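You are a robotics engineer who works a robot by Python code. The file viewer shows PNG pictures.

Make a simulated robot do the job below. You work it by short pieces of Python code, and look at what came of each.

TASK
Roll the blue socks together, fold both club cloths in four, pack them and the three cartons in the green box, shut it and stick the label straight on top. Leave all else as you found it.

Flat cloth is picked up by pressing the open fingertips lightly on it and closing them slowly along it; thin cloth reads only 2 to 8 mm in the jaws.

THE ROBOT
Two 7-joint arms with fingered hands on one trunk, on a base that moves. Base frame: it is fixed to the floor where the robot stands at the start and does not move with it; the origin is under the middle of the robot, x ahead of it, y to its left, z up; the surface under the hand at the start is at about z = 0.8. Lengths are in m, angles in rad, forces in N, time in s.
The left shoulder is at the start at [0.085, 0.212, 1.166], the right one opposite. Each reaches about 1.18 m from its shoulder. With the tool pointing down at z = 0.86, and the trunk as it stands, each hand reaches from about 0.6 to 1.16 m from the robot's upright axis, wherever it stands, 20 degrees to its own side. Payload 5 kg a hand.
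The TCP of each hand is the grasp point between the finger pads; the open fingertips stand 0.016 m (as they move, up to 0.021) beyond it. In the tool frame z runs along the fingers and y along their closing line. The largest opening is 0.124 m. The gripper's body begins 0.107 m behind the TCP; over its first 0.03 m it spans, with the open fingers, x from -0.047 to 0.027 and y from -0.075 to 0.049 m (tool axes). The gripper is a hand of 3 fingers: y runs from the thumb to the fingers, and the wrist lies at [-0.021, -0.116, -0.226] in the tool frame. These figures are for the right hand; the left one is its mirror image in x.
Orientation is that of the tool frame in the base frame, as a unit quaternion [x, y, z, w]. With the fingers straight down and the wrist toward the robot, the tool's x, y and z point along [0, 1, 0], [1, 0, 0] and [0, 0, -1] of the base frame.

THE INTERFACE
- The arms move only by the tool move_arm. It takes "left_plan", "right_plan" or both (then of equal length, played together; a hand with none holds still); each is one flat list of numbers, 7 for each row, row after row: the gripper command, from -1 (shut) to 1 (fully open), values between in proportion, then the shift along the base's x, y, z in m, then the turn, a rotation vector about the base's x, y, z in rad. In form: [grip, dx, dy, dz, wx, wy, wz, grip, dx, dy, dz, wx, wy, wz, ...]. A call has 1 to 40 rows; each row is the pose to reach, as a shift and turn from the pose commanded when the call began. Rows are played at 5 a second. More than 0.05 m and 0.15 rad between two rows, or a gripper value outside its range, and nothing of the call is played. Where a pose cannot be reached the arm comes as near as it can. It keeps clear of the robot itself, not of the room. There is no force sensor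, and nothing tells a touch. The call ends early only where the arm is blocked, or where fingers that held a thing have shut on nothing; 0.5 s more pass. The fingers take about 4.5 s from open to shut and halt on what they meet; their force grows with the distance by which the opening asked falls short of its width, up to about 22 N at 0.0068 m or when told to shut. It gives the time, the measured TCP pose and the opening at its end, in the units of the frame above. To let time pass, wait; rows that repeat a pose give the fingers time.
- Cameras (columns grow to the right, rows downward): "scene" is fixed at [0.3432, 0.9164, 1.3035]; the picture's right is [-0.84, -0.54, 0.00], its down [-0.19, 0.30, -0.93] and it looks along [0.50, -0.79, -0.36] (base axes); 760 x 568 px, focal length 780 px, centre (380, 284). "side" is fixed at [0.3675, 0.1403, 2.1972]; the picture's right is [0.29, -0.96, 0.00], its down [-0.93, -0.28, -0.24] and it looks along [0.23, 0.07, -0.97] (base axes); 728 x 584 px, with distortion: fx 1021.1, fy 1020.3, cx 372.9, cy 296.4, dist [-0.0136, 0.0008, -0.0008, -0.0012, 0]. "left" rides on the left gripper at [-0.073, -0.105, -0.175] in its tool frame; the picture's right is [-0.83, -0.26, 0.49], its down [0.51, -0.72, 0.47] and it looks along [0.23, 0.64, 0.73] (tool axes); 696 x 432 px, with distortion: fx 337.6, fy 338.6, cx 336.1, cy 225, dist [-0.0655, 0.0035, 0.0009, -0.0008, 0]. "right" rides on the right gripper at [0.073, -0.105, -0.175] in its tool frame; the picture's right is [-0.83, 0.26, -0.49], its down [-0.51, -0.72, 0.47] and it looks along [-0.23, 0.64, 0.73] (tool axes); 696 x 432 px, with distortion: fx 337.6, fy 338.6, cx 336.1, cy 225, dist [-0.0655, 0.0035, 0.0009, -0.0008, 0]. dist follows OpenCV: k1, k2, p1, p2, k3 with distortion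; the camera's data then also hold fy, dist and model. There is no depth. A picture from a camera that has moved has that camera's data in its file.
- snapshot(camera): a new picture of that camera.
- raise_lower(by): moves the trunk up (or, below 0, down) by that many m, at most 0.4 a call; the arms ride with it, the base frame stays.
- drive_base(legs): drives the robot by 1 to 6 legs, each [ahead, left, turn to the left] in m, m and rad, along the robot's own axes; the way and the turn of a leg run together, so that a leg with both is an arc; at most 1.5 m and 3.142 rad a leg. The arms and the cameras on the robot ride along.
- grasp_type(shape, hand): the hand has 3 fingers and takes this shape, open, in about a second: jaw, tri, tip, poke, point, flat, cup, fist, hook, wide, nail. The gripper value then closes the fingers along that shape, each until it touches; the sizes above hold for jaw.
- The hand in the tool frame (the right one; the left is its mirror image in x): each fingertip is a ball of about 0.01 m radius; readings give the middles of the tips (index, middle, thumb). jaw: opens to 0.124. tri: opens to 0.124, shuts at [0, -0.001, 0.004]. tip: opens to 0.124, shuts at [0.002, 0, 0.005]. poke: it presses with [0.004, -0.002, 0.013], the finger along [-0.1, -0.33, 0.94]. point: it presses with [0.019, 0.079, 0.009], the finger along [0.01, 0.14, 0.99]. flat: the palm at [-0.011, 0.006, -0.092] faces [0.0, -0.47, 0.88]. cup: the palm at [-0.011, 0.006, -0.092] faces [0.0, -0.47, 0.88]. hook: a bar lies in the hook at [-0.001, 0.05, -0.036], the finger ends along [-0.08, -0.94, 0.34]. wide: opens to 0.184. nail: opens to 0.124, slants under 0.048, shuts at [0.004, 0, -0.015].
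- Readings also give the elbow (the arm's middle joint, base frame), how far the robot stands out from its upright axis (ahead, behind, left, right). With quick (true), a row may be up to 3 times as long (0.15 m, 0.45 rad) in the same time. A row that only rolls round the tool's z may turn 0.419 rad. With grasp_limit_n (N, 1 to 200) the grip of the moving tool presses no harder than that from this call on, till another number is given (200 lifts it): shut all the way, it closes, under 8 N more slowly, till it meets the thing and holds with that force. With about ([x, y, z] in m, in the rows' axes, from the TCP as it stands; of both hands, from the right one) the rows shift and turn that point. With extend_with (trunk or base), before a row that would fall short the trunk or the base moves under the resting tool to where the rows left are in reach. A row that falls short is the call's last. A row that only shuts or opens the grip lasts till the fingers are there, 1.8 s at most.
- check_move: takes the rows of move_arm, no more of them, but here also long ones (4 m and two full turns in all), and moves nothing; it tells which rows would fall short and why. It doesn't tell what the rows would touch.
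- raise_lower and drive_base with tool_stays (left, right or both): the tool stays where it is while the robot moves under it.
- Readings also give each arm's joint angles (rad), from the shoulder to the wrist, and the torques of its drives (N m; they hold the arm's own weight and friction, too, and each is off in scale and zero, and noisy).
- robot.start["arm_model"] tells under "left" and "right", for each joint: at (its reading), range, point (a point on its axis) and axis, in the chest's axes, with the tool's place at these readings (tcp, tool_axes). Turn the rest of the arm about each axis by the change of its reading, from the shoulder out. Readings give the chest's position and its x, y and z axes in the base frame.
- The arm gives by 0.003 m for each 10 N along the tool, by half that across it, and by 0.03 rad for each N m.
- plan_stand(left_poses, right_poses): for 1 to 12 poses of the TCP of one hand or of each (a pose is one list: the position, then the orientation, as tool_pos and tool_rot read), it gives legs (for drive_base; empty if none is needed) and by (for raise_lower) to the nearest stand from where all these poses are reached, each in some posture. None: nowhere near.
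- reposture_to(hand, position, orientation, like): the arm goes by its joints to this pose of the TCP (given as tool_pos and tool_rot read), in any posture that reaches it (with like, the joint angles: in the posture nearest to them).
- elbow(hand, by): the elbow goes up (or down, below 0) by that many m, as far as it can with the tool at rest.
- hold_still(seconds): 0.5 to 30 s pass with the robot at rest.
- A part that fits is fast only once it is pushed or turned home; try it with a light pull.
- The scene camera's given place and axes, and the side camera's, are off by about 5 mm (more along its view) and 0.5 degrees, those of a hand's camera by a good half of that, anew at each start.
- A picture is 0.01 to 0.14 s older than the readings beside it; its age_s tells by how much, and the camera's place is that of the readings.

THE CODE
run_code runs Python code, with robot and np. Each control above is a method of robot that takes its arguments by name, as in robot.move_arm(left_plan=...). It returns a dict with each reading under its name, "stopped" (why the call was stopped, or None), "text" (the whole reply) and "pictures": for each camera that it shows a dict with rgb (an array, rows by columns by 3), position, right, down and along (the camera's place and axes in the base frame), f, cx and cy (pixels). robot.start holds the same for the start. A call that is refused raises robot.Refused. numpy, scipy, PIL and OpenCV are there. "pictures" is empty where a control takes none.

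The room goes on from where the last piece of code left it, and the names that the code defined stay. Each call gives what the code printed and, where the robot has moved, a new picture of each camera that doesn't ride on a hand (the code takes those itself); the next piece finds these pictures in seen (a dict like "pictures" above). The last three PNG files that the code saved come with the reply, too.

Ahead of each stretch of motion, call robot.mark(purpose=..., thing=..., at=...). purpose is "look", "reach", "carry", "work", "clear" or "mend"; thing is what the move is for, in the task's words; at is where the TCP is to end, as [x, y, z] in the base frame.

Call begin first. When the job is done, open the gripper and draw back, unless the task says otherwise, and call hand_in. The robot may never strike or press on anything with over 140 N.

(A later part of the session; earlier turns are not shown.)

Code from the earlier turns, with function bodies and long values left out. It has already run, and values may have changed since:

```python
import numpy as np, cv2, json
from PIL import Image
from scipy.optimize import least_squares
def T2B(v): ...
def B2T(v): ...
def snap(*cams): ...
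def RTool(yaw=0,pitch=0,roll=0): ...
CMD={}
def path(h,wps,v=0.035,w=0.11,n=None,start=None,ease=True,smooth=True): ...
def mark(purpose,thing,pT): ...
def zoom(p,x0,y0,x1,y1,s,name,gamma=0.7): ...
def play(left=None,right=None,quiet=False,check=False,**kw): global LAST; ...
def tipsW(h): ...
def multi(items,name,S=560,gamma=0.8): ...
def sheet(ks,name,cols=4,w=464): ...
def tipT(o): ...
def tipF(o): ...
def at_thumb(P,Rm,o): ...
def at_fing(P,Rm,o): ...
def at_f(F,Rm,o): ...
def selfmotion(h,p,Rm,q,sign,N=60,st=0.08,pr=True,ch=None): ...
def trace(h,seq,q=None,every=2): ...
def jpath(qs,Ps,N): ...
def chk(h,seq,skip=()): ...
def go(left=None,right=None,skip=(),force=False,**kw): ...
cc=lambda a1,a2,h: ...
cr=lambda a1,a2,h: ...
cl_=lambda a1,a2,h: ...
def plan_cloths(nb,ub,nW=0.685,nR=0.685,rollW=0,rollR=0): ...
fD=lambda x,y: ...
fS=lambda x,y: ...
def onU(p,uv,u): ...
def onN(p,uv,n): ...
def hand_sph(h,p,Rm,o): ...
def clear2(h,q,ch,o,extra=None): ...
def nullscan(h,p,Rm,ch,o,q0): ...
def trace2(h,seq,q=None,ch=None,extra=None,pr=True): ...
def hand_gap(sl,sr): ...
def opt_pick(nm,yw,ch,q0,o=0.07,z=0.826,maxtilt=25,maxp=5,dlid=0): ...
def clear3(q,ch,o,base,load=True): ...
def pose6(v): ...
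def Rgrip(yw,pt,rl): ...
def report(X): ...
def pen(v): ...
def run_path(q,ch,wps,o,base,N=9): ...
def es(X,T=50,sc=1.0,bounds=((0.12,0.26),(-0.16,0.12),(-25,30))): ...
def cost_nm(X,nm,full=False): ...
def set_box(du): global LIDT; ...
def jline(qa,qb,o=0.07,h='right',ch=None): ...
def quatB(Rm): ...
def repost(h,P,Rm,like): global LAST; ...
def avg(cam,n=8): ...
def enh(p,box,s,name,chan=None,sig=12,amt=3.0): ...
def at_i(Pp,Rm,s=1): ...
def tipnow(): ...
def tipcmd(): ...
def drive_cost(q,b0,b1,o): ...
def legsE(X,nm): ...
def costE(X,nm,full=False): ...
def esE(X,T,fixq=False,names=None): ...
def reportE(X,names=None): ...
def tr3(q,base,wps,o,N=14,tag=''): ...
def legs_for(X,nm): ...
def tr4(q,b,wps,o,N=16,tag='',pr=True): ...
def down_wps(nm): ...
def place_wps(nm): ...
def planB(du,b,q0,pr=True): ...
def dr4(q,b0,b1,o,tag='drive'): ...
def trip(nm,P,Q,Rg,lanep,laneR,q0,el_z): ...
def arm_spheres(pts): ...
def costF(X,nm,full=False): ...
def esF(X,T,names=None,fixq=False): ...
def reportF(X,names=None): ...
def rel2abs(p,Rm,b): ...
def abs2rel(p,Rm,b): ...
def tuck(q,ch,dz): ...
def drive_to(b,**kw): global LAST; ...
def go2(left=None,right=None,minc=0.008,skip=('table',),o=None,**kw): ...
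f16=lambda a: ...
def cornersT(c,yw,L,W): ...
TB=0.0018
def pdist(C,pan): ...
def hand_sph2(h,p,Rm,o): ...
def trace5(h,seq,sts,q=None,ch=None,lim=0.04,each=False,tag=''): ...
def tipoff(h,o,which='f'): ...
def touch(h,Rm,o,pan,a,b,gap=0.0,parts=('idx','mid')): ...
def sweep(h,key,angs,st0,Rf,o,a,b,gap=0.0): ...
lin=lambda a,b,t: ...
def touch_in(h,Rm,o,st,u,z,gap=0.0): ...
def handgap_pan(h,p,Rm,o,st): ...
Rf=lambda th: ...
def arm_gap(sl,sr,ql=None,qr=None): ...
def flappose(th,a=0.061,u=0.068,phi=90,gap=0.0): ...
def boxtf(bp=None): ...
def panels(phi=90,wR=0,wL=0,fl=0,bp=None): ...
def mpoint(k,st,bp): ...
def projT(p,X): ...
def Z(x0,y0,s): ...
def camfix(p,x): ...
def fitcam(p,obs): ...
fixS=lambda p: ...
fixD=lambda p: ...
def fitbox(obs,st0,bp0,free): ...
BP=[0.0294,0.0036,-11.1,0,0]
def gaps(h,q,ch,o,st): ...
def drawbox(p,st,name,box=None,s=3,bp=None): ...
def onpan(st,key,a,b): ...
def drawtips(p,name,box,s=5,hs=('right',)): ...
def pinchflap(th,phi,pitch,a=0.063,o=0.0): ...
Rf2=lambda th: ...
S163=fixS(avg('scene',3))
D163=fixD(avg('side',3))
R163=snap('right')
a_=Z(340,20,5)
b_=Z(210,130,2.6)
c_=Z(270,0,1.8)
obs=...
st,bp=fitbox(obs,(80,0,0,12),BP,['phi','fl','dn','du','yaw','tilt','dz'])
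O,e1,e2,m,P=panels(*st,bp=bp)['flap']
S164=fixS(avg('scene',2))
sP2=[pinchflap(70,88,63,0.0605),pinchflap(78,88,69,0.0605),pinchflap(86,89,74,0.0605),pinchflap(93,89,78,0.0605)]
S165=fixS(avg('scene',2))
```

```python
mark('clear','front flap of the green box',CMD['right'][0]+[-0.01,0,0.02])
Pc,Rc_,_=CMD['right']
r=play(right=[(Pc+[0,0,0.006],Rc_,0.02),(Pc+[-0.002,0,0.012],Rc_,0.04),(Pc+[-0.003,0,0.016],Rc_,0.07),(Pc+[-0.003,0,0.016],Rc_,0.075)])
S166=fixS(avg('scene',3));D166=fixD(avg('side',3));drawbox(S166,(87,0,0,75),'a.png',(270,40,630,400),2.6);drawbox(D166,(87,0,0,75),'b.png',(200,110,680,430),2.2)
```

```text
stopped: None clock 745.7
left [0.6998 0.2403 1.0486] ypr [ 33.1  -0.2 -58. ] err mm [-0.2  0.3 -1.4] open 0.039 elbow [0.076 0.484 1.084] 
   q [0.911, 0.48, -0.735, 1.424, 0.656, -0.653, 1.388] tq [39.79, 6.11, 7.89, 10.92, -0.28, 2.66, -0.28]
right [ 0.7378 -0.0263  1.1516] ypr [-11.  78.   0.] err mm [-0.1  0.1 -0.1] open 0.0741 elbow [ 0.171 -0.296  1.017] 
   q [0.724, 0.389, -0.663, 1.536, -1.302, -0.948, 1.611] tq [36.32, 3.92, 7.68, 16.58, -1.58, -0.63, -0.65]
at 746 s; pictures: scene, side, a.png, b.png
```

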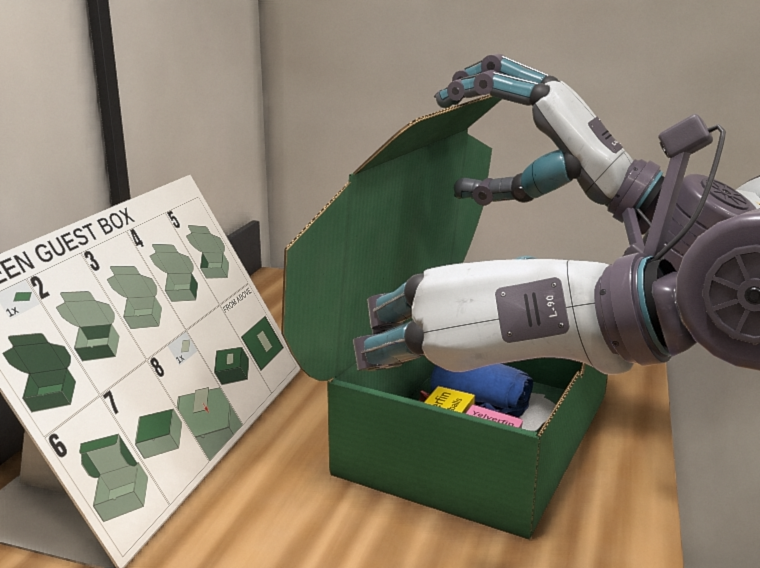

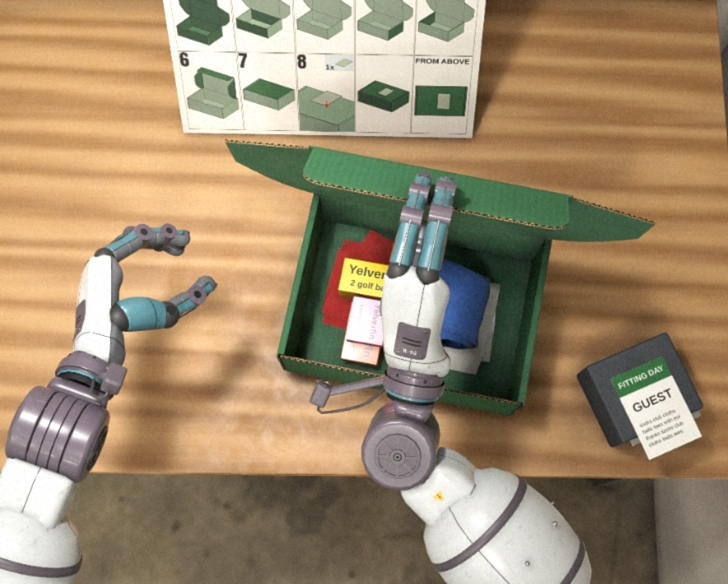

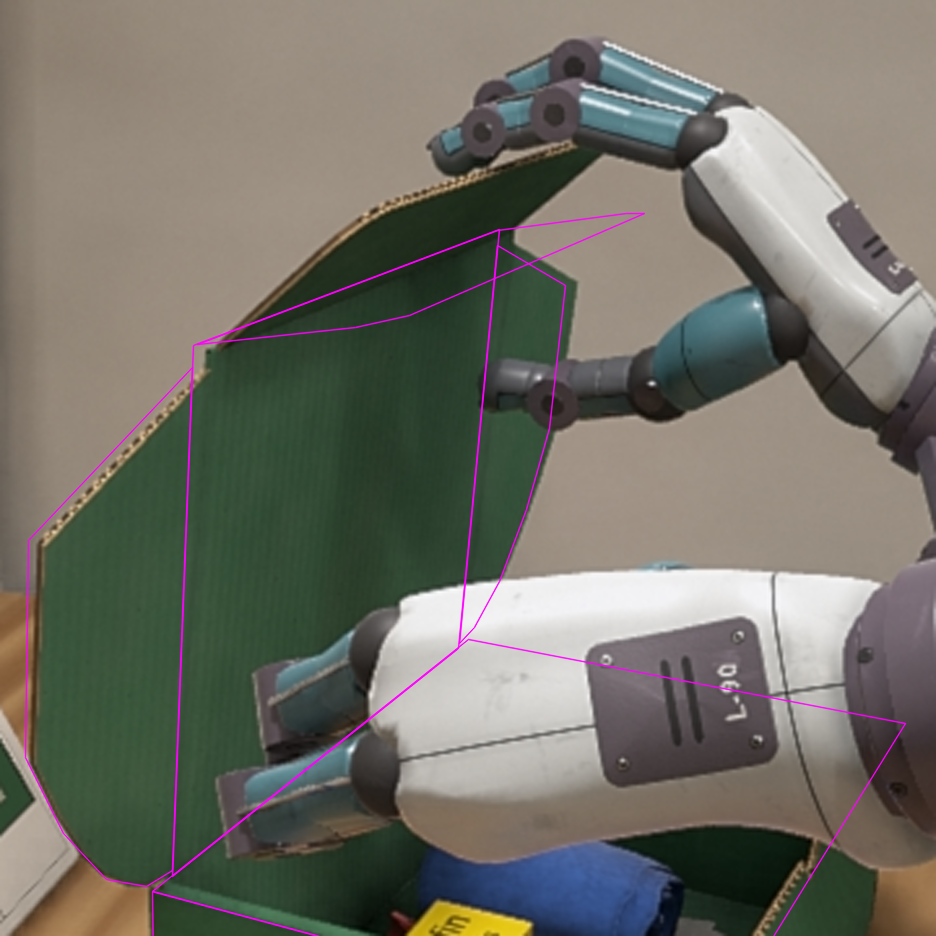

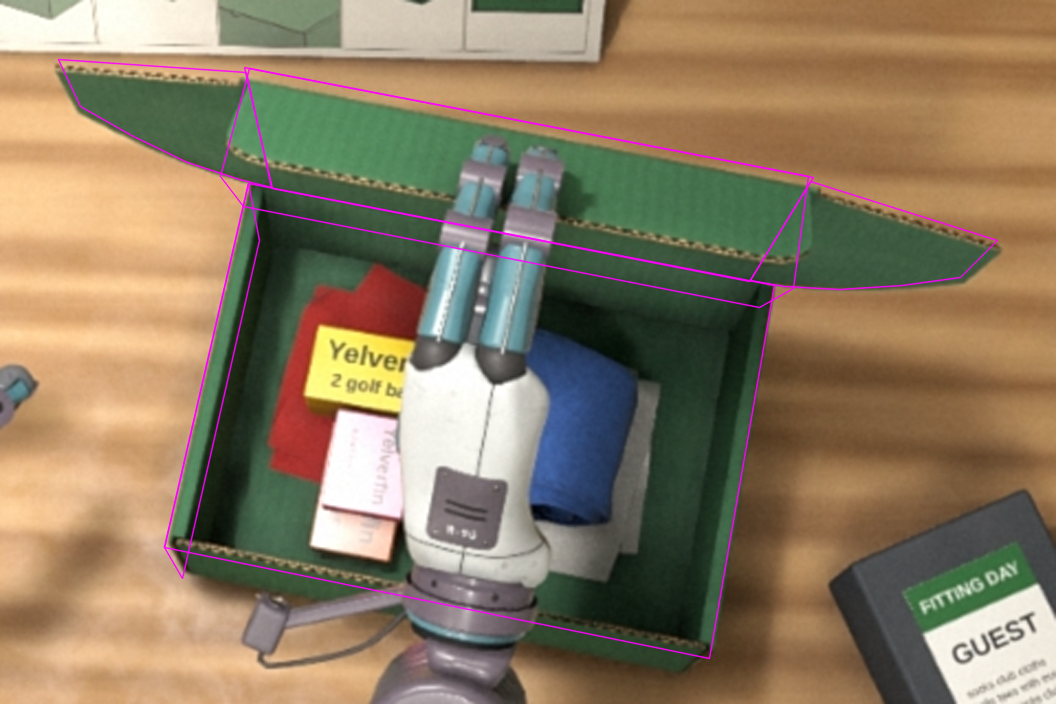

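```python
a_=Z(270,40,2.6);b_=Z(200,110,2.2)
obs=[(S166,'wLt',a_(41,543)),(S166,'cL',a_(208,351)),(S166,'fL',a_(372,213)),(S166,'wRt',a_(576,283)),(S166,'BLt',a_(152,889)),(D166,'wLt',b_(56,66)),(D166,'cL',b_(245,78)),(D166,'wRt',b_(999,248)),(D166,'cR',b_(812,187)),(D166,'fL',b_(246,156)),(D166,'fR',b_(785,261)),(D166,'BLt',b_(249,184)),(D166,'BRt',b_(775,288)),(D166,'FLt',b_(170,543)),(D166,'FRt',b_(708,655))]
st,bp=fitbox(obs,(85,0,0,42),BP,['phi','fl','dn','du','yaw'])
BP=[bp[0],bp[1],bp[2],0,0];YB=BP[2];FL=st[3]
def wingpose(h,th,phi,yb,roll,o,s=0.148,zE=-0.03,pitch=0,out=0.0,back=0.0):
    sg=1 if h=='left' else -1;key='wL' if h=='left' else 'wR'
    Rm=RTool(YB+sg*yb,pitch,-sg*roll);pan=panels(phi,th,th,FL)[key];O,e1,e2,m,P=pan
    a=o/2;E=np.array([0.0035*sg,np.interp(zE,[-0.045,-0.022,0.004],[0.042+a*0.55-0.015,0.028+a*0.85-0.0135,a+0.0005])-TB,zE])
    p=O+0.104*e1+s*e2-Rm@E+0.004*m
    for _ in range(40):
        C,Rr,lab=hand_sph2(h,p,Rm,o);sel=np.array([l[:3] in ('idx','mid') for l in lab])
        dd,X_,near=pdist(C[sel],pan);w=(C[sel]-O)@m;inside=np.linalg.norm(X_+w[:,None]*m-C[sel],axis=1)<1e-6
        g=np.where(inside,w,dd)-Rr[sel]-TB;i=g.argmin()
        if abs(g[i])<1e-4: break
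        nn=m if inside[i] else (C[sel][i]-X_[i])/dd[i]
        p=p-nn*g[i]*0.8
    return p+out*e1-back*m,Rm,o,np.array(lab)[sel][i],near[i],nn
for yb,roll,o in [(55,70,0.08),(45,70,0.07)]:
  print('yb',yb,'roll',roll,'o',o)
  for th in (0,15,30,45,60,75,95):
    p,Rm,o_,l,near,nn=wingpose('right',th,84,yb,roll,o);pl_=wingpose('left',th,84,yb,roll,o)
    Rb,_=boxtf();nb=-Rb.T@nn
    print(th,np.round(p,3),np.round(pl_[0],3),l,np.round(near,3),'push heading',round(np.degrees(np.arctan2(nb[1],nb[0]))),hand_gap([pl_[:3]],[(p,Rm,o)]))
```

```text
{'phi': 85.43, 'wR': 0.0, 'wL': 0.0, 'fl': 43.4974, 'dn': 0.0298, 'du': 0.0023, 'yaw': -11.1599, 'tilt': 0.0, 'dz': 0.0}
  res {'wLt': [1.4, -0.0], 'cL': [-1.4, -0.5], 'fL': [0.3, -0.0], 'wRt': [-0.5, 0.2], 'BLt': [0.9, -0.9], 'cR': [2.2, 0.6], 'fR': [-3.3, -0.5], 'BRt': [0.4, -1.4], 'FLt': [-1.7, 1.4], 'FRt': [1.4, 1.1]}
yb 55 roll 70 o 0.08
0 [ 0.756 -0.229  1.061] [0.831 0.149 1.061] mid1.3 [0.104 0.136] push heading 119 0.276
15 [ 0.73  -0.221  1.058] [0.803 0.151 1.058] mid1.3 [0.104 0.136] push heading 117 0.27
30 [ 0.706 -0.207  1.055] [0.776 0.147 1.055] mid1 [0.104 0.132] push heading 136 0.251
45 [ 0.69  -0.19   1.053] [0.755 0.138 1.053] mid0 [0.079 0.122] push heading 135 0.226
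60 [ 0.679 -0.173  1.051] [0.738 0.126 1.051] mid0 [0.078 0.122] push heading 120 0.196
75 [ 0.671 -0.156  1.05 ] [0.724 0.114 1.05 ] idx0 [0.069 0.145] push heading 105 0.165
95 [ 0.664 -0.13   1.049] [0.708 0.092 1.049] idx0 [0.074 0.145] push heading 85 0.117
yb 45 roll 70 o 0.07
0 [ 0.748 -0.232  1.06 ] [0.824 0.155 1.06 ] mid1 [0.104 0.132] push heading 152 0.303
15 [ 0.722 -0.224  1.058] [0.797 0.158 1.058] mid1 [0.104 0.132] push heading 149 0.298
30 [ 0.7   -0.212  1.055] [0.773 0.154 1.055] mid0 [0.079 0.122] push heading 150 0.282
45 [ 0.685 -0.198  1.053] [0.753 0.147 1.053] mid0 [0.078 0.122] push heading 135 0.26
60 [ 0.673 -0.182  1.052] [0.736 0.137 1.052] idx0 [0.068 0.145] push heading 120 0.234
75 [ 0.664 -0.165  1.05 ] [0.721 0.125 1.05 ] idx0 [0.071 0.145] push heading 105 0.205
95 [ 0.655 -0.138  1.049] [0.703 0.103 1.049] idx0 [0.079 0.145] push heading 85 0.155
at 746 s; pictures: none, as the robot has not moved
```

```python
oW=0.08;ybW=55;rlW=68;sW_=0.156
WP=lambda h,th,phi=85,**k:wingpose(h,th,phi,ybW,rlW,oW,s=sW_,**k)[:3]
Rb,_=boxtf();eN=Rb[:,0];eU=Rb[:,1];eZ=np.array([0,0,1.])
preR=WP('right',0,out=0.012);preL=WP('left',0,out=0.012)
st0=(85.4,0,0,FL)
Pc,Rc_,oc=CMD['right']
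wr=[(Pc-0.06*eN-0.005*eZ,RTool(YB-5,70,5),oW),(preR[0]-0.10*eN+0.03*eU+0.03*eZ,RTool(YB-48,12,58),oW),(preR[0]-0.055*eN-0.034*eU,preR[1],oW),(preR[0]-0.005*eN-0.034*eU,preR[1],oW),preR]
wl=[(preL[0]-0.055*eN+0.05*eU,preL[1],oW),(preL[0]-0.005*eN+0.036*eU,preL[1],oW),preL]
sr=path('right',wr,v=0.035,w=0.11);sl=path('left',wl,n=len(sr));print(len(sr))
qr=trace5('right',sr,st0,lim=0.05);ql=trace5('left',sl,st0,lim=0.05);print('arms',arm_gap(sl,sr))
TH_=[0,6,13,21,30,39,48,57,66,75,84,91,95];PH_=[85,84,83,83,83,83,83,83,83,83,83,83,82]
sr2=[WP('right',t,f) for t,f in zip(TH_,PH_)];sl2=[WP('left',t,f) for t,f in zip(TH_,PH_)];st2=[(f,t,t,FL) for t,f in zip(TH_,PH_)]
qr2=trace5('right',sr2,st2,qr,lim=0.05);ql2=trace5('left',sl2,st2,ql,lim=0.05);print('arms',arm_gap(sl2,sr2,ql,qr))
def wingtip(h,pose,st):
    O,e1,e2,m,P=panels(*st)['wL' if h=='left' else 'wR'];X_=pose[0]+pose[1]@tipoff(h,pose[2])-O;return X_@e1,X_@e2
dR=wingtip('right',sr2[-1],st2[-1]);dL=wingtip('left',sl2[-1],st2[-1]);print(dR,dL)
PH3=np.linspace(82,42,9)[1:];st3=[(f,95,95,FL) for f in PH3]
sr3=[(touch('right',preR[1],oW,panels(*s_)['wR'],*dR),preR[1],oW) for s_ in st3];sl3=[(touch('left',preL[1],oW,panels(*s_)['wL'],*dL),preL[1],oW) for s_ in st3]
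qr3=trace5('right',sr3,st3,qr2,lim=0.04,each=True);ql3=trace5('left',sl3,st3,ql2,lim=0.04);print('arms',arm_gap(sl3,sr3,ql2,qr2))
```

```text
22
   right [ 0.53  0.28  0.04  1.63 -0.27 -0.87  1.84] elb [ 0.1  -0.28  0.97] err 0.0 marg 0.6 q6 -0.86 dq 0.11 {'lid': (0.021, 'thb0'), 'wR': (0.007, 'mid0.7'), 'flap': (-0.005, 'mid0')}
   left [ 1.01  0.1  -0.59  1.    0.26 -0.48  1.6 ] elb [0.17 0.33 1.09] err 0.0003 marg 0.5 q6 -0.45 dq 0.05 {'lid': (0.021, 'thb0'), 'wL': (0.007, 'mid0.7')}
arms 0.127
   right [ 0.38  0.11 -0.04  1.87 -0.49 -0.98  1.89] elb [ 0.03 -0.21  0.92] err 0.0003 marg 0.51 q6 -0.88 dq 0.04 {'lid': (0.016, 'thb0'), 'wR': (-0.0, 'idx0')}
   left [ 0.71  0.12 -0.55  1.49  0.01 -0.71  1.71] elb [0.07 0.32 0.99] err 0.0003 marg 0.49 q6 -0.49 dq 0.07 {'lid': (0.016, 'thb0'), 'wL': (-0.0, 'idx0')}
arms 0.118
(np.float64(0.07923797236488334), np.float64(0.13946406854472035)) (np.float64(0.07923797236488336), np.float64(0.13946406854472035))
      [77. 95. 95. 43.] [ 0.648 -0.127  1.043] {'wR': (0.0, 'idx0')}
      [72. 95. 95. 43.] [ 0.638 -0.125  1.033] {'wR': (0.0, 'idx0')}
      [67. 95. 95. 43.] [ 0.63  -0.124  1.022] {'wR': (0.0, 'idx0')}
      [62. 95. 95. 43.] [ 0.622 -0.122  1.01 ] {'wR': (0.0, 'idx0')}
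      [57. 95. 95. 43.] [ 0.615 -0.121  0.998] {'wR': (0.0, 'idx0')}
      [52. 95. 95. 43.] [ 0.609 -0.12   0.985] {'wR': (0.0, 'idx0'), 'bR': (0.036, 'mid0')}
      [47. 95. 95. 43.] [ 0.605 -0.119  0.972] {'wR': (0.0, 'idx0'), 'bF': (0.039, 'thb0'), 'bR': (0.023, 'mid0')}
      [42. 95. 95. 43.] [ 0.601 -0.118  0.958] {'wR': (-0.0, 'idx0'), 'bF': (0.025, 'thb0'), 'bR': (0.01, 'mid0')}
   right [ 0.2   0.06 -0.05  1.87 -0.62 -0.83  2.01] elb [-0.06 -0.2   0.9 ] err 0.0003 marg 0.47 q6 -0.83 dq 0.03 {'wR': (-0.0, 'idx0'), 'bF': (0.025, 'thb0'), 'bR': (0.01, 'mid0')}
   left [ 0.54  0.15 -0.53  1.53 -0.06 -0.59  1.74] elb [-0.    0.32  0.95] err 0.0002 marg 0.53 q6 -0.59 dq 0.03 {'wL': (-0.0, 'idx0'), 'bF': (0.025, 'thb0'), 'bL': (0.01, 'mid0')}
arms 0.118
at 746 s; pictures: none, as the robot has not moved
```

```python
wr=[(Pc-0.02*eN+0.016*eZ,RTool(YB-1,76,1),oW),(Pc-0.075*eN+0.005*eZ-0.03*eU,RTool(YB-10,62,12),oW),(preR[0]-0.10*eN+0.02*eU+0.03*eZ,RTool(YB-48,12,58),oW),(preR[0]-0.055*eN-0.034*eU,preR[1],oW),(preR[0]-0.005*eN-0.034*eU,preR[1],oW),preR]
sr=path('right',wr,v=0.035,w=0.11);sl=path('left',wl,n=len(sr));print(len(sr))
qr=trace5('right',sr,st0,lim=0.05);ql=trace5('left',sl,st0,lim=0.05);print('arms',arm_gap(sl,sr))
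play(left=sl+sl2+sl3,right=sr+sr2+sr3,check=True)
```

```text
22
   right [ 0.53  0.26  0.06  1.63 -0.27 -0.87  1.81] elb [ 0.1  -0.27  0.96] err 0.0 marg 0.6 q6 -0.86 dq 0.12 {'lid': (0.021, 'thb0'), 'wR': (0.007, 'mid0.7'), 'flap': (0.011, 'mid0')}
   left [ 1.01  0.1  -0.59  1.    0.26 -0.48  1.6 ] elb [0.17 0.33 1.09] err 0.0003 marg 0.5 q6 -0.45 dq 0.05 {'lid': (0.021, 'thb0'), 'wL': (0.007, 'mid0.7')}
arms 0.136
every row is in reach
left fingertips at the last pose, as now bent (base frame): [[0.612, 0.304, 0.964], [0.604, 0.308, 0.942], [0.578, 0.253, 0.957]]
right fingertips at the last pose, as now bent (base frame): [[0.646, 0.023, 0.964], [0.639, 0.017, 0.942], [0.581, 0.093, 0.957]]
at 746 s; pictures: scene, side
```

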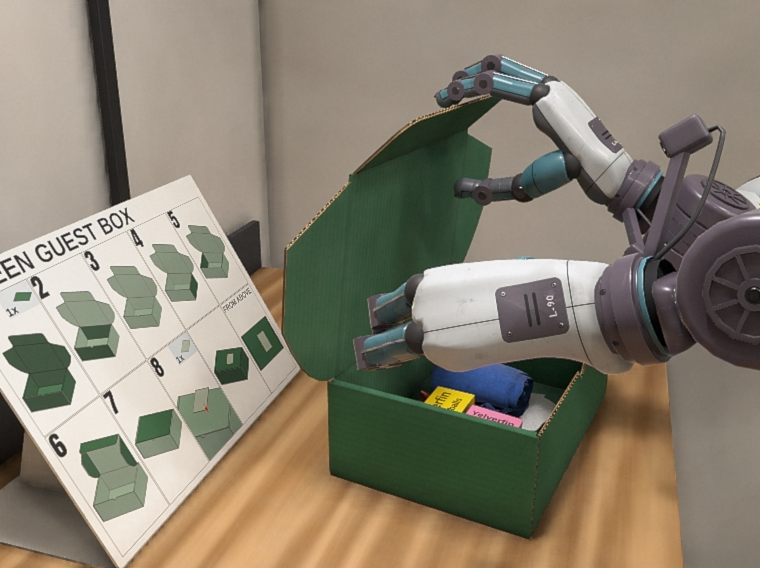

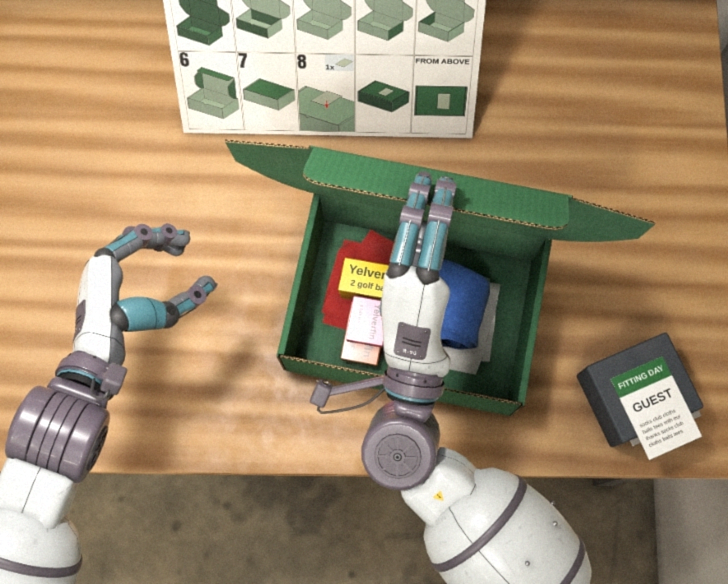

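```python
mark('reach','wings of the green box lid',preR[0])
r=play(left=sl,right=sr)
L167=snap('left');R167=snap('right');drawbox(L167,st0,'a.png',None,1.5);drawbox(R167,st0,'b.png',None,1.5)
D167=fixD(avg('side',2));drawbox(D167,st0,'c.png',(150,90,728,430),2)
```

```text
stopped: None clock 751.3
left [0.8353 0.1613 1.0679] ypr [ 43.2   0.6 -67.9] err mm [0.7 0.7 0.2] open 0.0804 elbow [0.169 0.328 1.093] 
   q [1.014, 0.103, -0.593, 0.995, 0.26, -0.478, 1.59] tq [46.41, 0.22, 3.42, 12.59, -0.34, 2.57, -0.36]
right [ 0.7549 -0.2413  1.0678] ypr [-66.    0.2  68. ] err mm [-0.4  0.1  0.1] open 0.0786 elbow [ 0.103 -0.273  0.964] 
   q [0.534, 0.264, 0.054, 1.63, -0.274, -0.871, 1.817] tq [31.79, 11.53, 1.05, 18.31, -0.95, 1.28, -0.83]
at 751 s; pictures: scene, side, a.png, b.png, c.png
```

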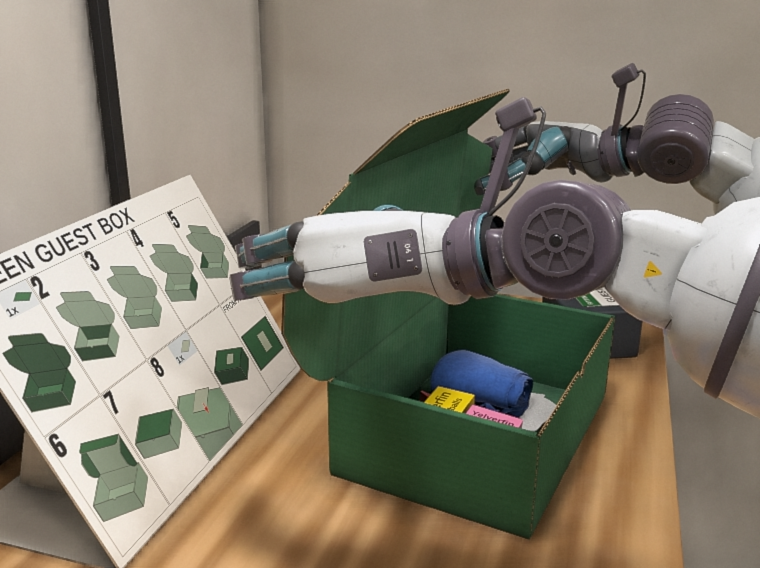

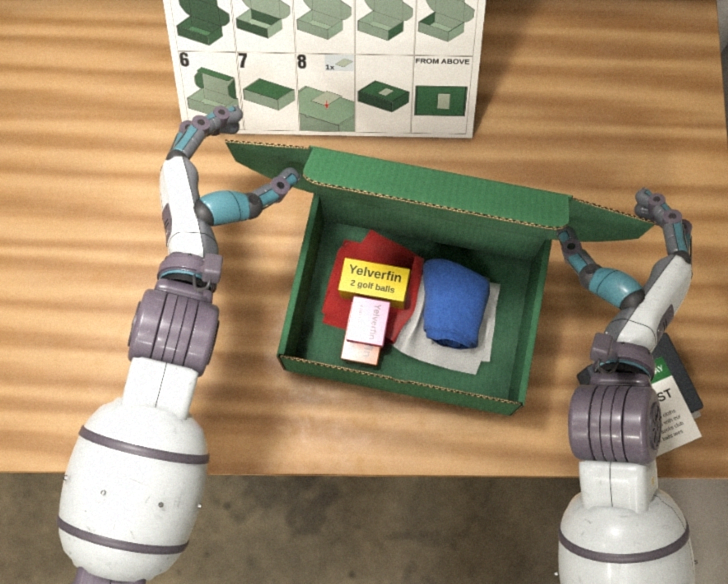

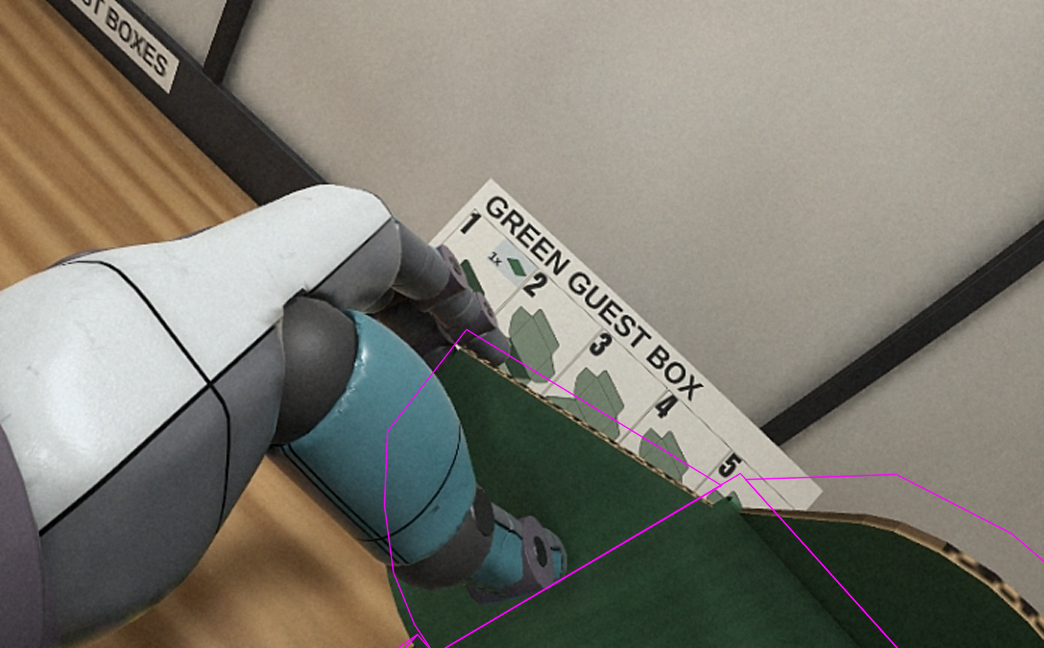

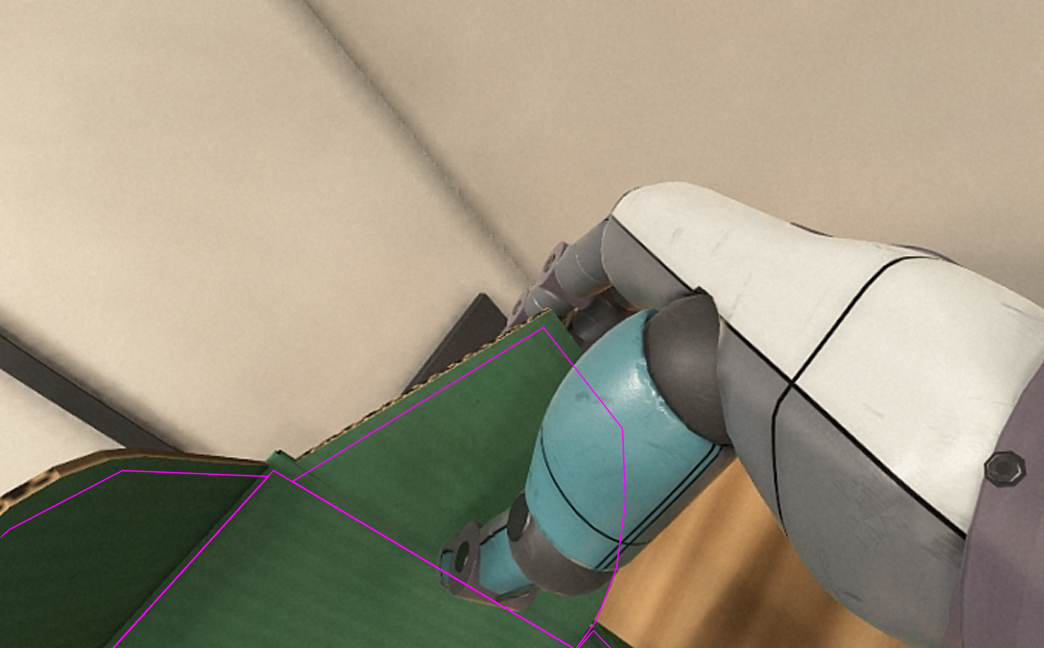

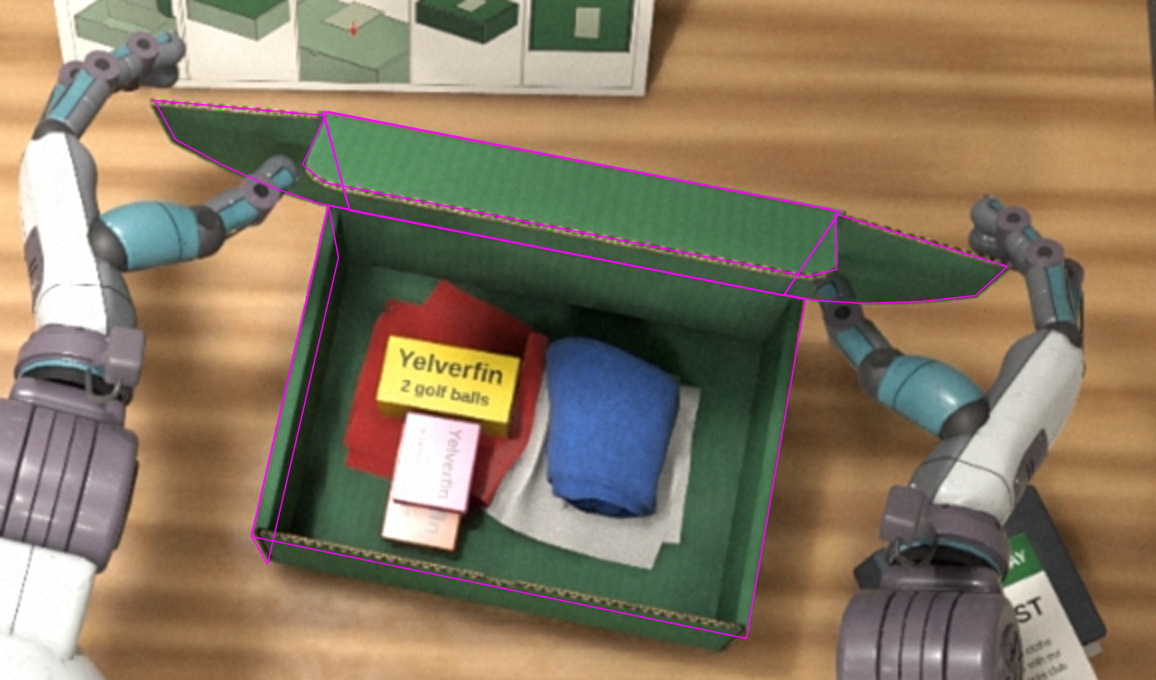

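```python
zoom(L167,270,200,520,432,4.4,'a.png',0.6);zoom(R167,160,180,420,432,4.2,'b.png',0.6);drawtips(D167,'c.png',(150,90,728,300),2.4,hs=('left','right'))
for h,p_ in (('left',L167),('right',R167)):
    print(h,[np.round(projT(p_,t),1) for t in tipsW(h)])
```

```text
left [array([331. , 234.8]), array([303.5, 250.7]), array([362.5, 376.5])]
right [array([343.9, 236.5]), array([369.4, 250.7]), array([311.7, 377.8])]
at 751 s; pictures: a.png, b.png, c.png
```

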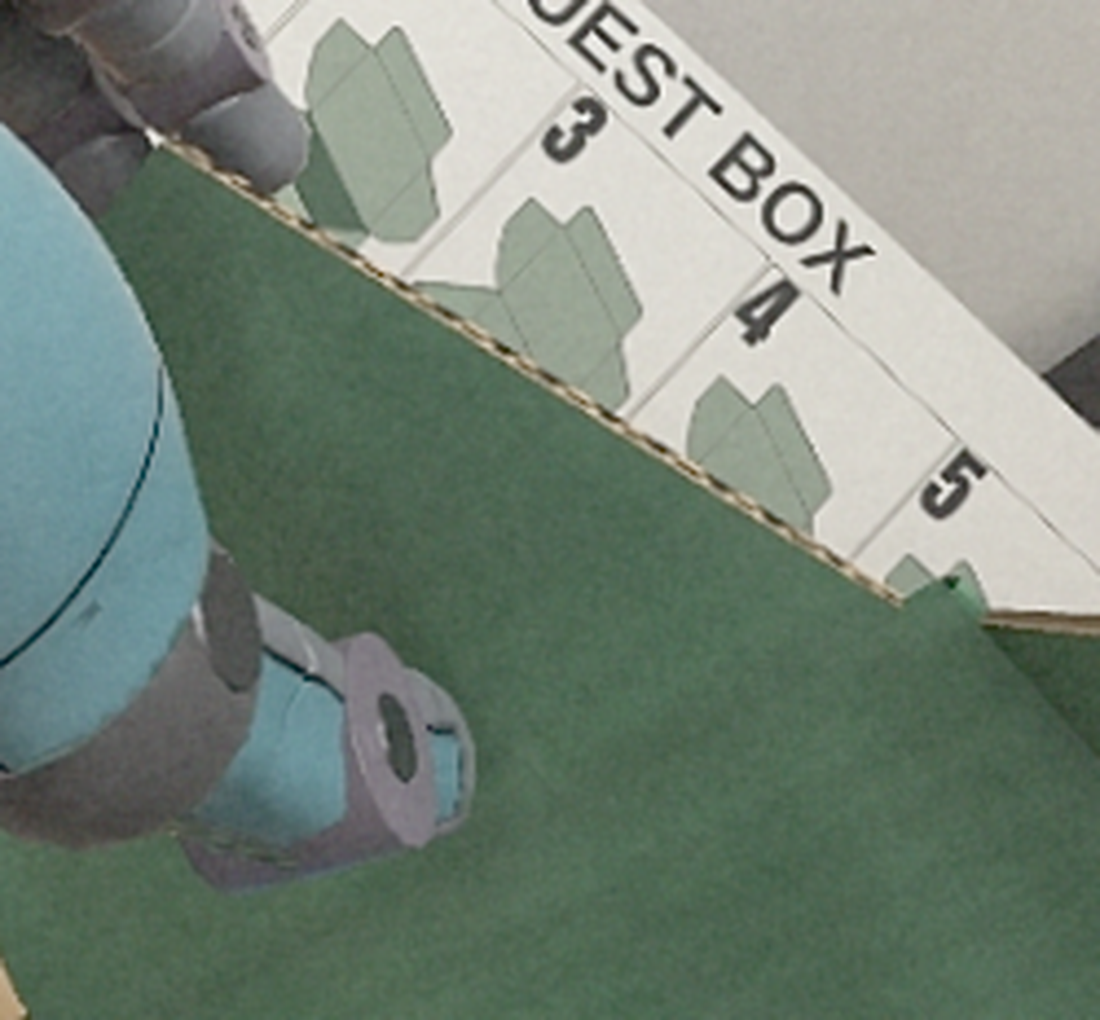

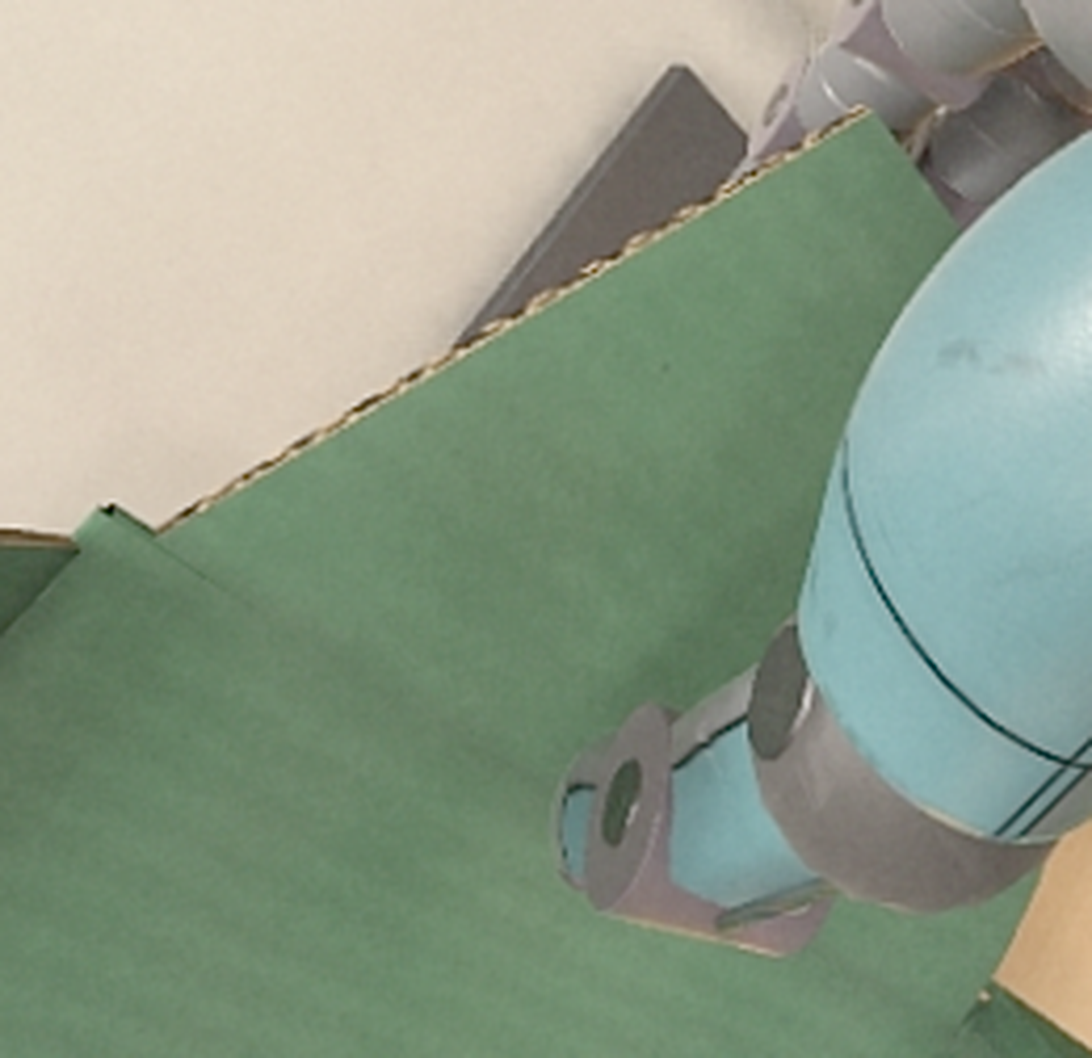

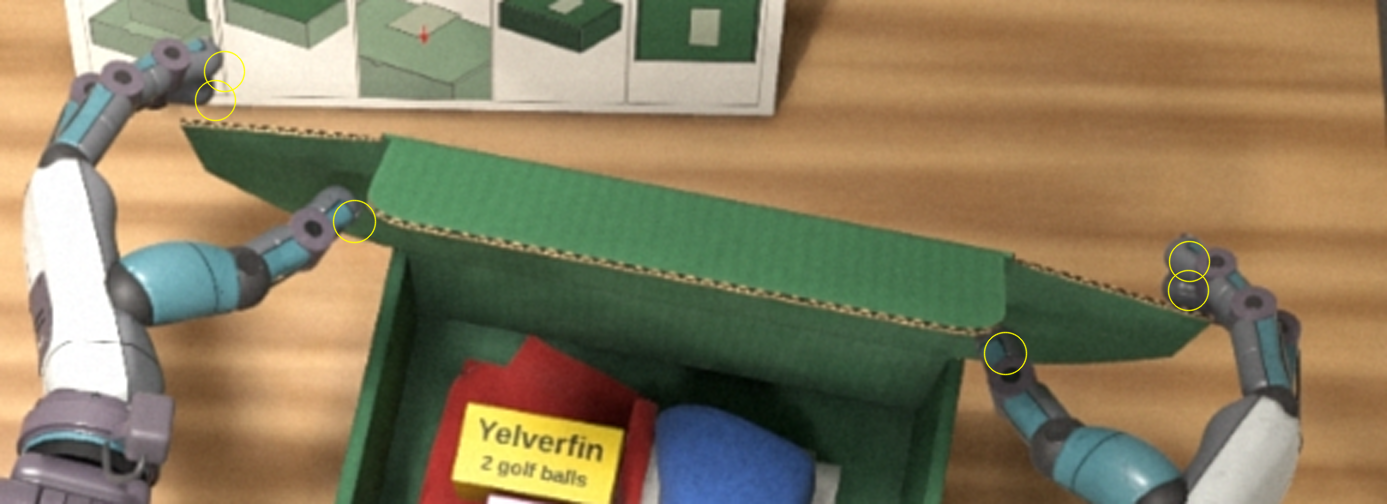

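```python
a_=Z(270,200,4.4);b_=Z(160,180,4.2);c_=Z(150,90,2.4)
def handoff(h,cam,obs,tipobs):
    def f(x):
        p=dict(cam);p['position']=np.array(cam['position'])+(T2B(x)-T2B(np.zeros(3)))
        r=[projT(p,X_)-uv for X_,uv in obs]+[(projT(pc,tipsW(h)[i]+x)-uv)*1.0 for pc,i,uv in tipobs]
        return np.concatenate(r)
    s=least_squares(f,np.zeros(3),x_scale=0.003);print(h,np.round(s.x,4),np.round(s.fun,1));return s.x
OFF={}
OFF['left']=handoff('left',L167,[(mpoint('wLt',st0,BP),a_(165,137)),(onpan(st0,'wL',0.003,0.210),a_(900,600)),(mpoint('cL',st0,BP),a_(955,578))],[(D167,0,c_(202,58)),(D167,2,c_(336,207))])
OFF['right']=handoff('right',R167,[(mpoint('wRt',st0,BP),b_(868,108)),(onpan(st0,'wR',0.003,0.210),b_(158,530)),(mpoint('cR',st0,BP),b_(110,508))],[(D167,0,c_(1184,255)),(D167,1,c_(1182,284))])
```

```text
left [0.0036 0.0051 0.0063] [ 1.7  2.9 -1.6  0.5  1.9 -0.4  4.1  0.5  2.7  0.9]
right [ 0.0049  0.0042 -0.0057] [-0.3  1.7  2.2  1.2 -2.8 -0.5 -2.9  0.1 -2.5  0.2]
at 751 s; pictures: none, as the robot has not moved
```

```python
OFF['left']=np.array([0.004,0.0065,0.006]);OFF['right']=np.array([0.0045,0.0035,-0.005])
cor=lambda h,s:[(p-OFF[h],Rm,o) for p,Rm,o in s]
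mark('work','wings of the green box lid',sr2[-1][0])
r=play(left=cor('left',sl2[:6]),right=cor('right',sr2[:6]))
D168=fixD(avg('side',2));drawbox(D168,st2[5],'a.png',(150,90,728,430),2);S168=fixS(avg('scene',2));drawbox(S168,st2[5],'b.png',(230,40,640,550),1.8)
```

```text
stopped: None clock 752.9
left [0.7547 0.1373 1.0546] ypr [ 43.    0.9 -67.9] err mm [-0.2  0.4  1.4] open 0.0807 elbow [0.105 0.335 1.027] 
   q [0.82, 0.141, -0.548, 1.319, 0.122, -0.616, 1.662] tq [38.54, -0.39, 2.17, 12.54, 0.09, 2.19, -0.34]
right [ 0.6862 -0.202   1.064 ] ypr [-66.1   0.1  67.9] err mm [-1.2 -1.7 -0.2] open 0.0804 elbow [ 0.049 -0.255  0.935] 
   q [0.412, 0.204, 0.038, 1.824, -0.342, -0.951, 1.829] tq [27.23, 6.3, -2.07, 17.82, -0.24, 1.2, -0.9]
at 754 s; pictures: scene, side, a.png, b.png
```

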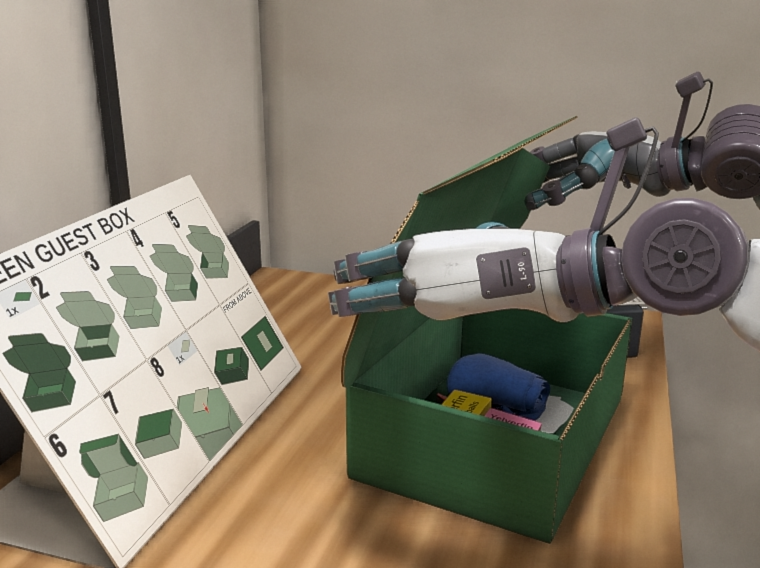

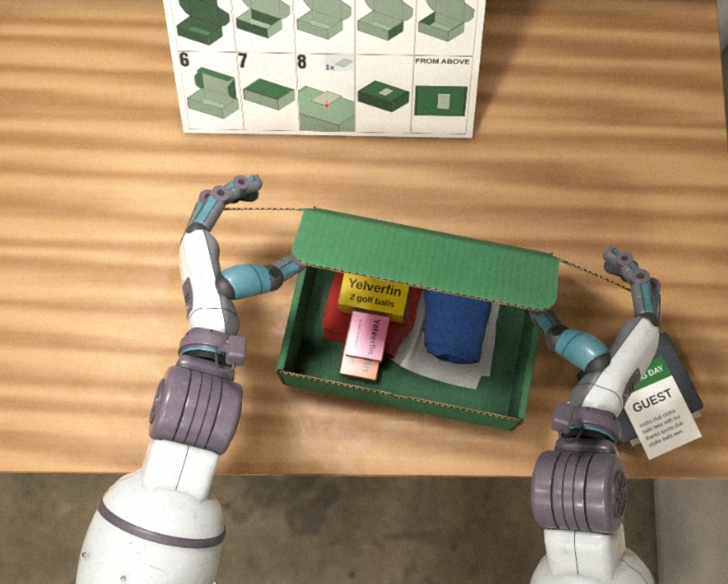

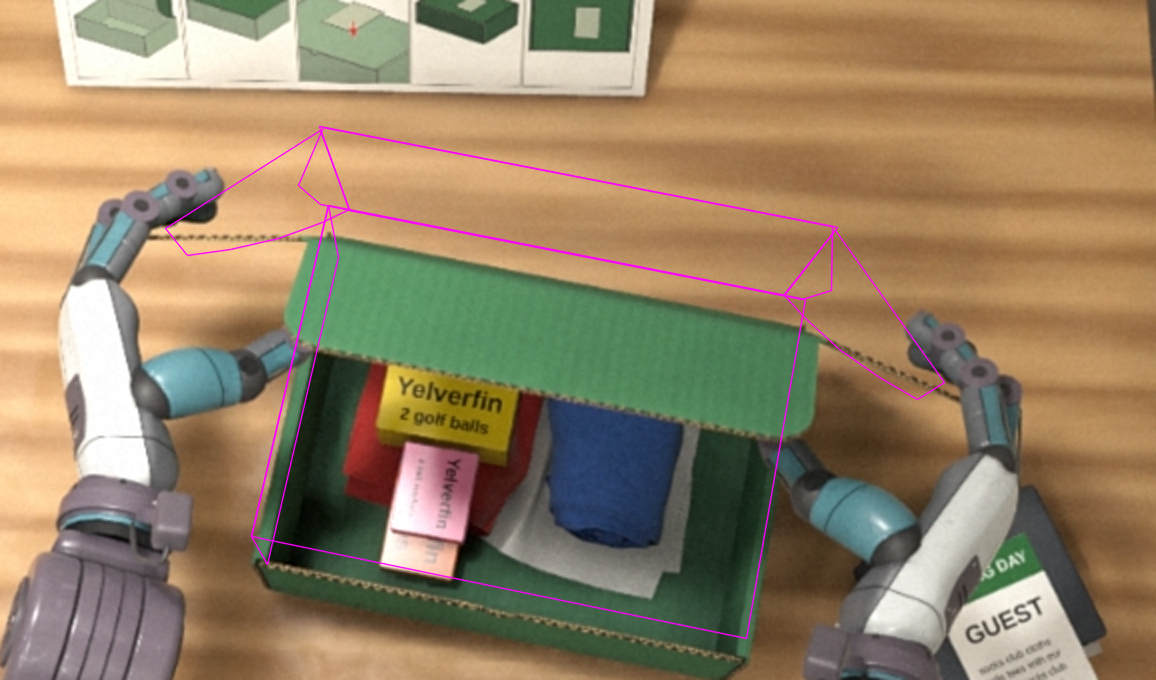

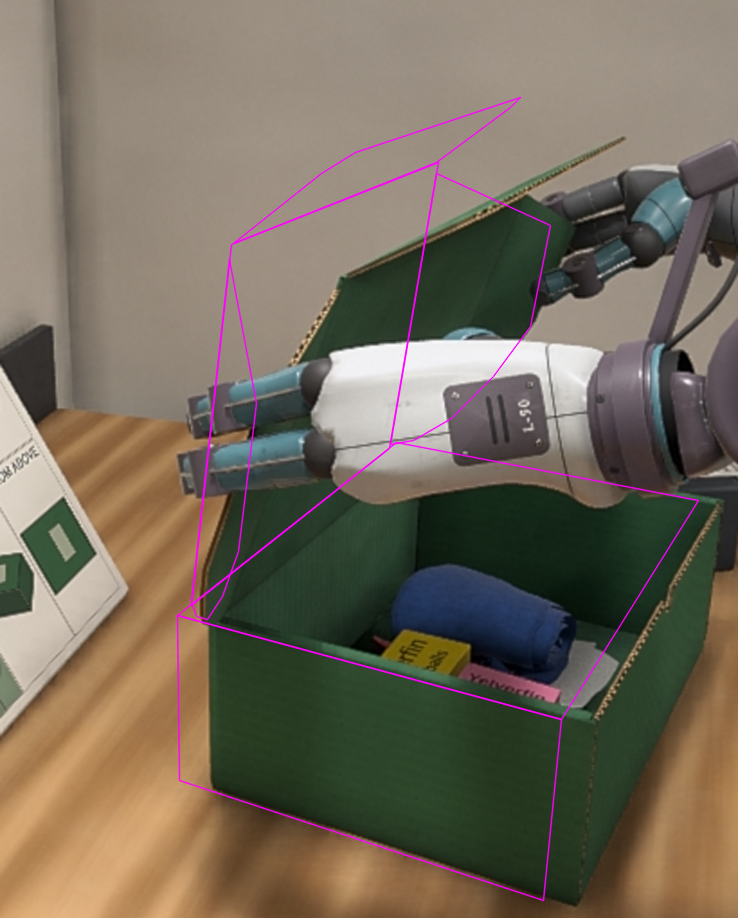

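```python
D168=fixD(avg('side',3));S168=fixS(avg('scene',3));L168=snap('left');R168=snap('right')
zoom(D168,170,160,430,420,4,'a.png',0.8);zoom(D168,460,220,700,440,4.4,'b.png',0.8);multi([L168,R168],'c.png') if False else None
Image.fromarray(np.vstack([L168['rgb'],R168['rgb']]).astype(np.uint8)).resize((1044,1296)).save('c.png')
```

```text
at 754 s; pictures: a.png, b.png, c.png
```

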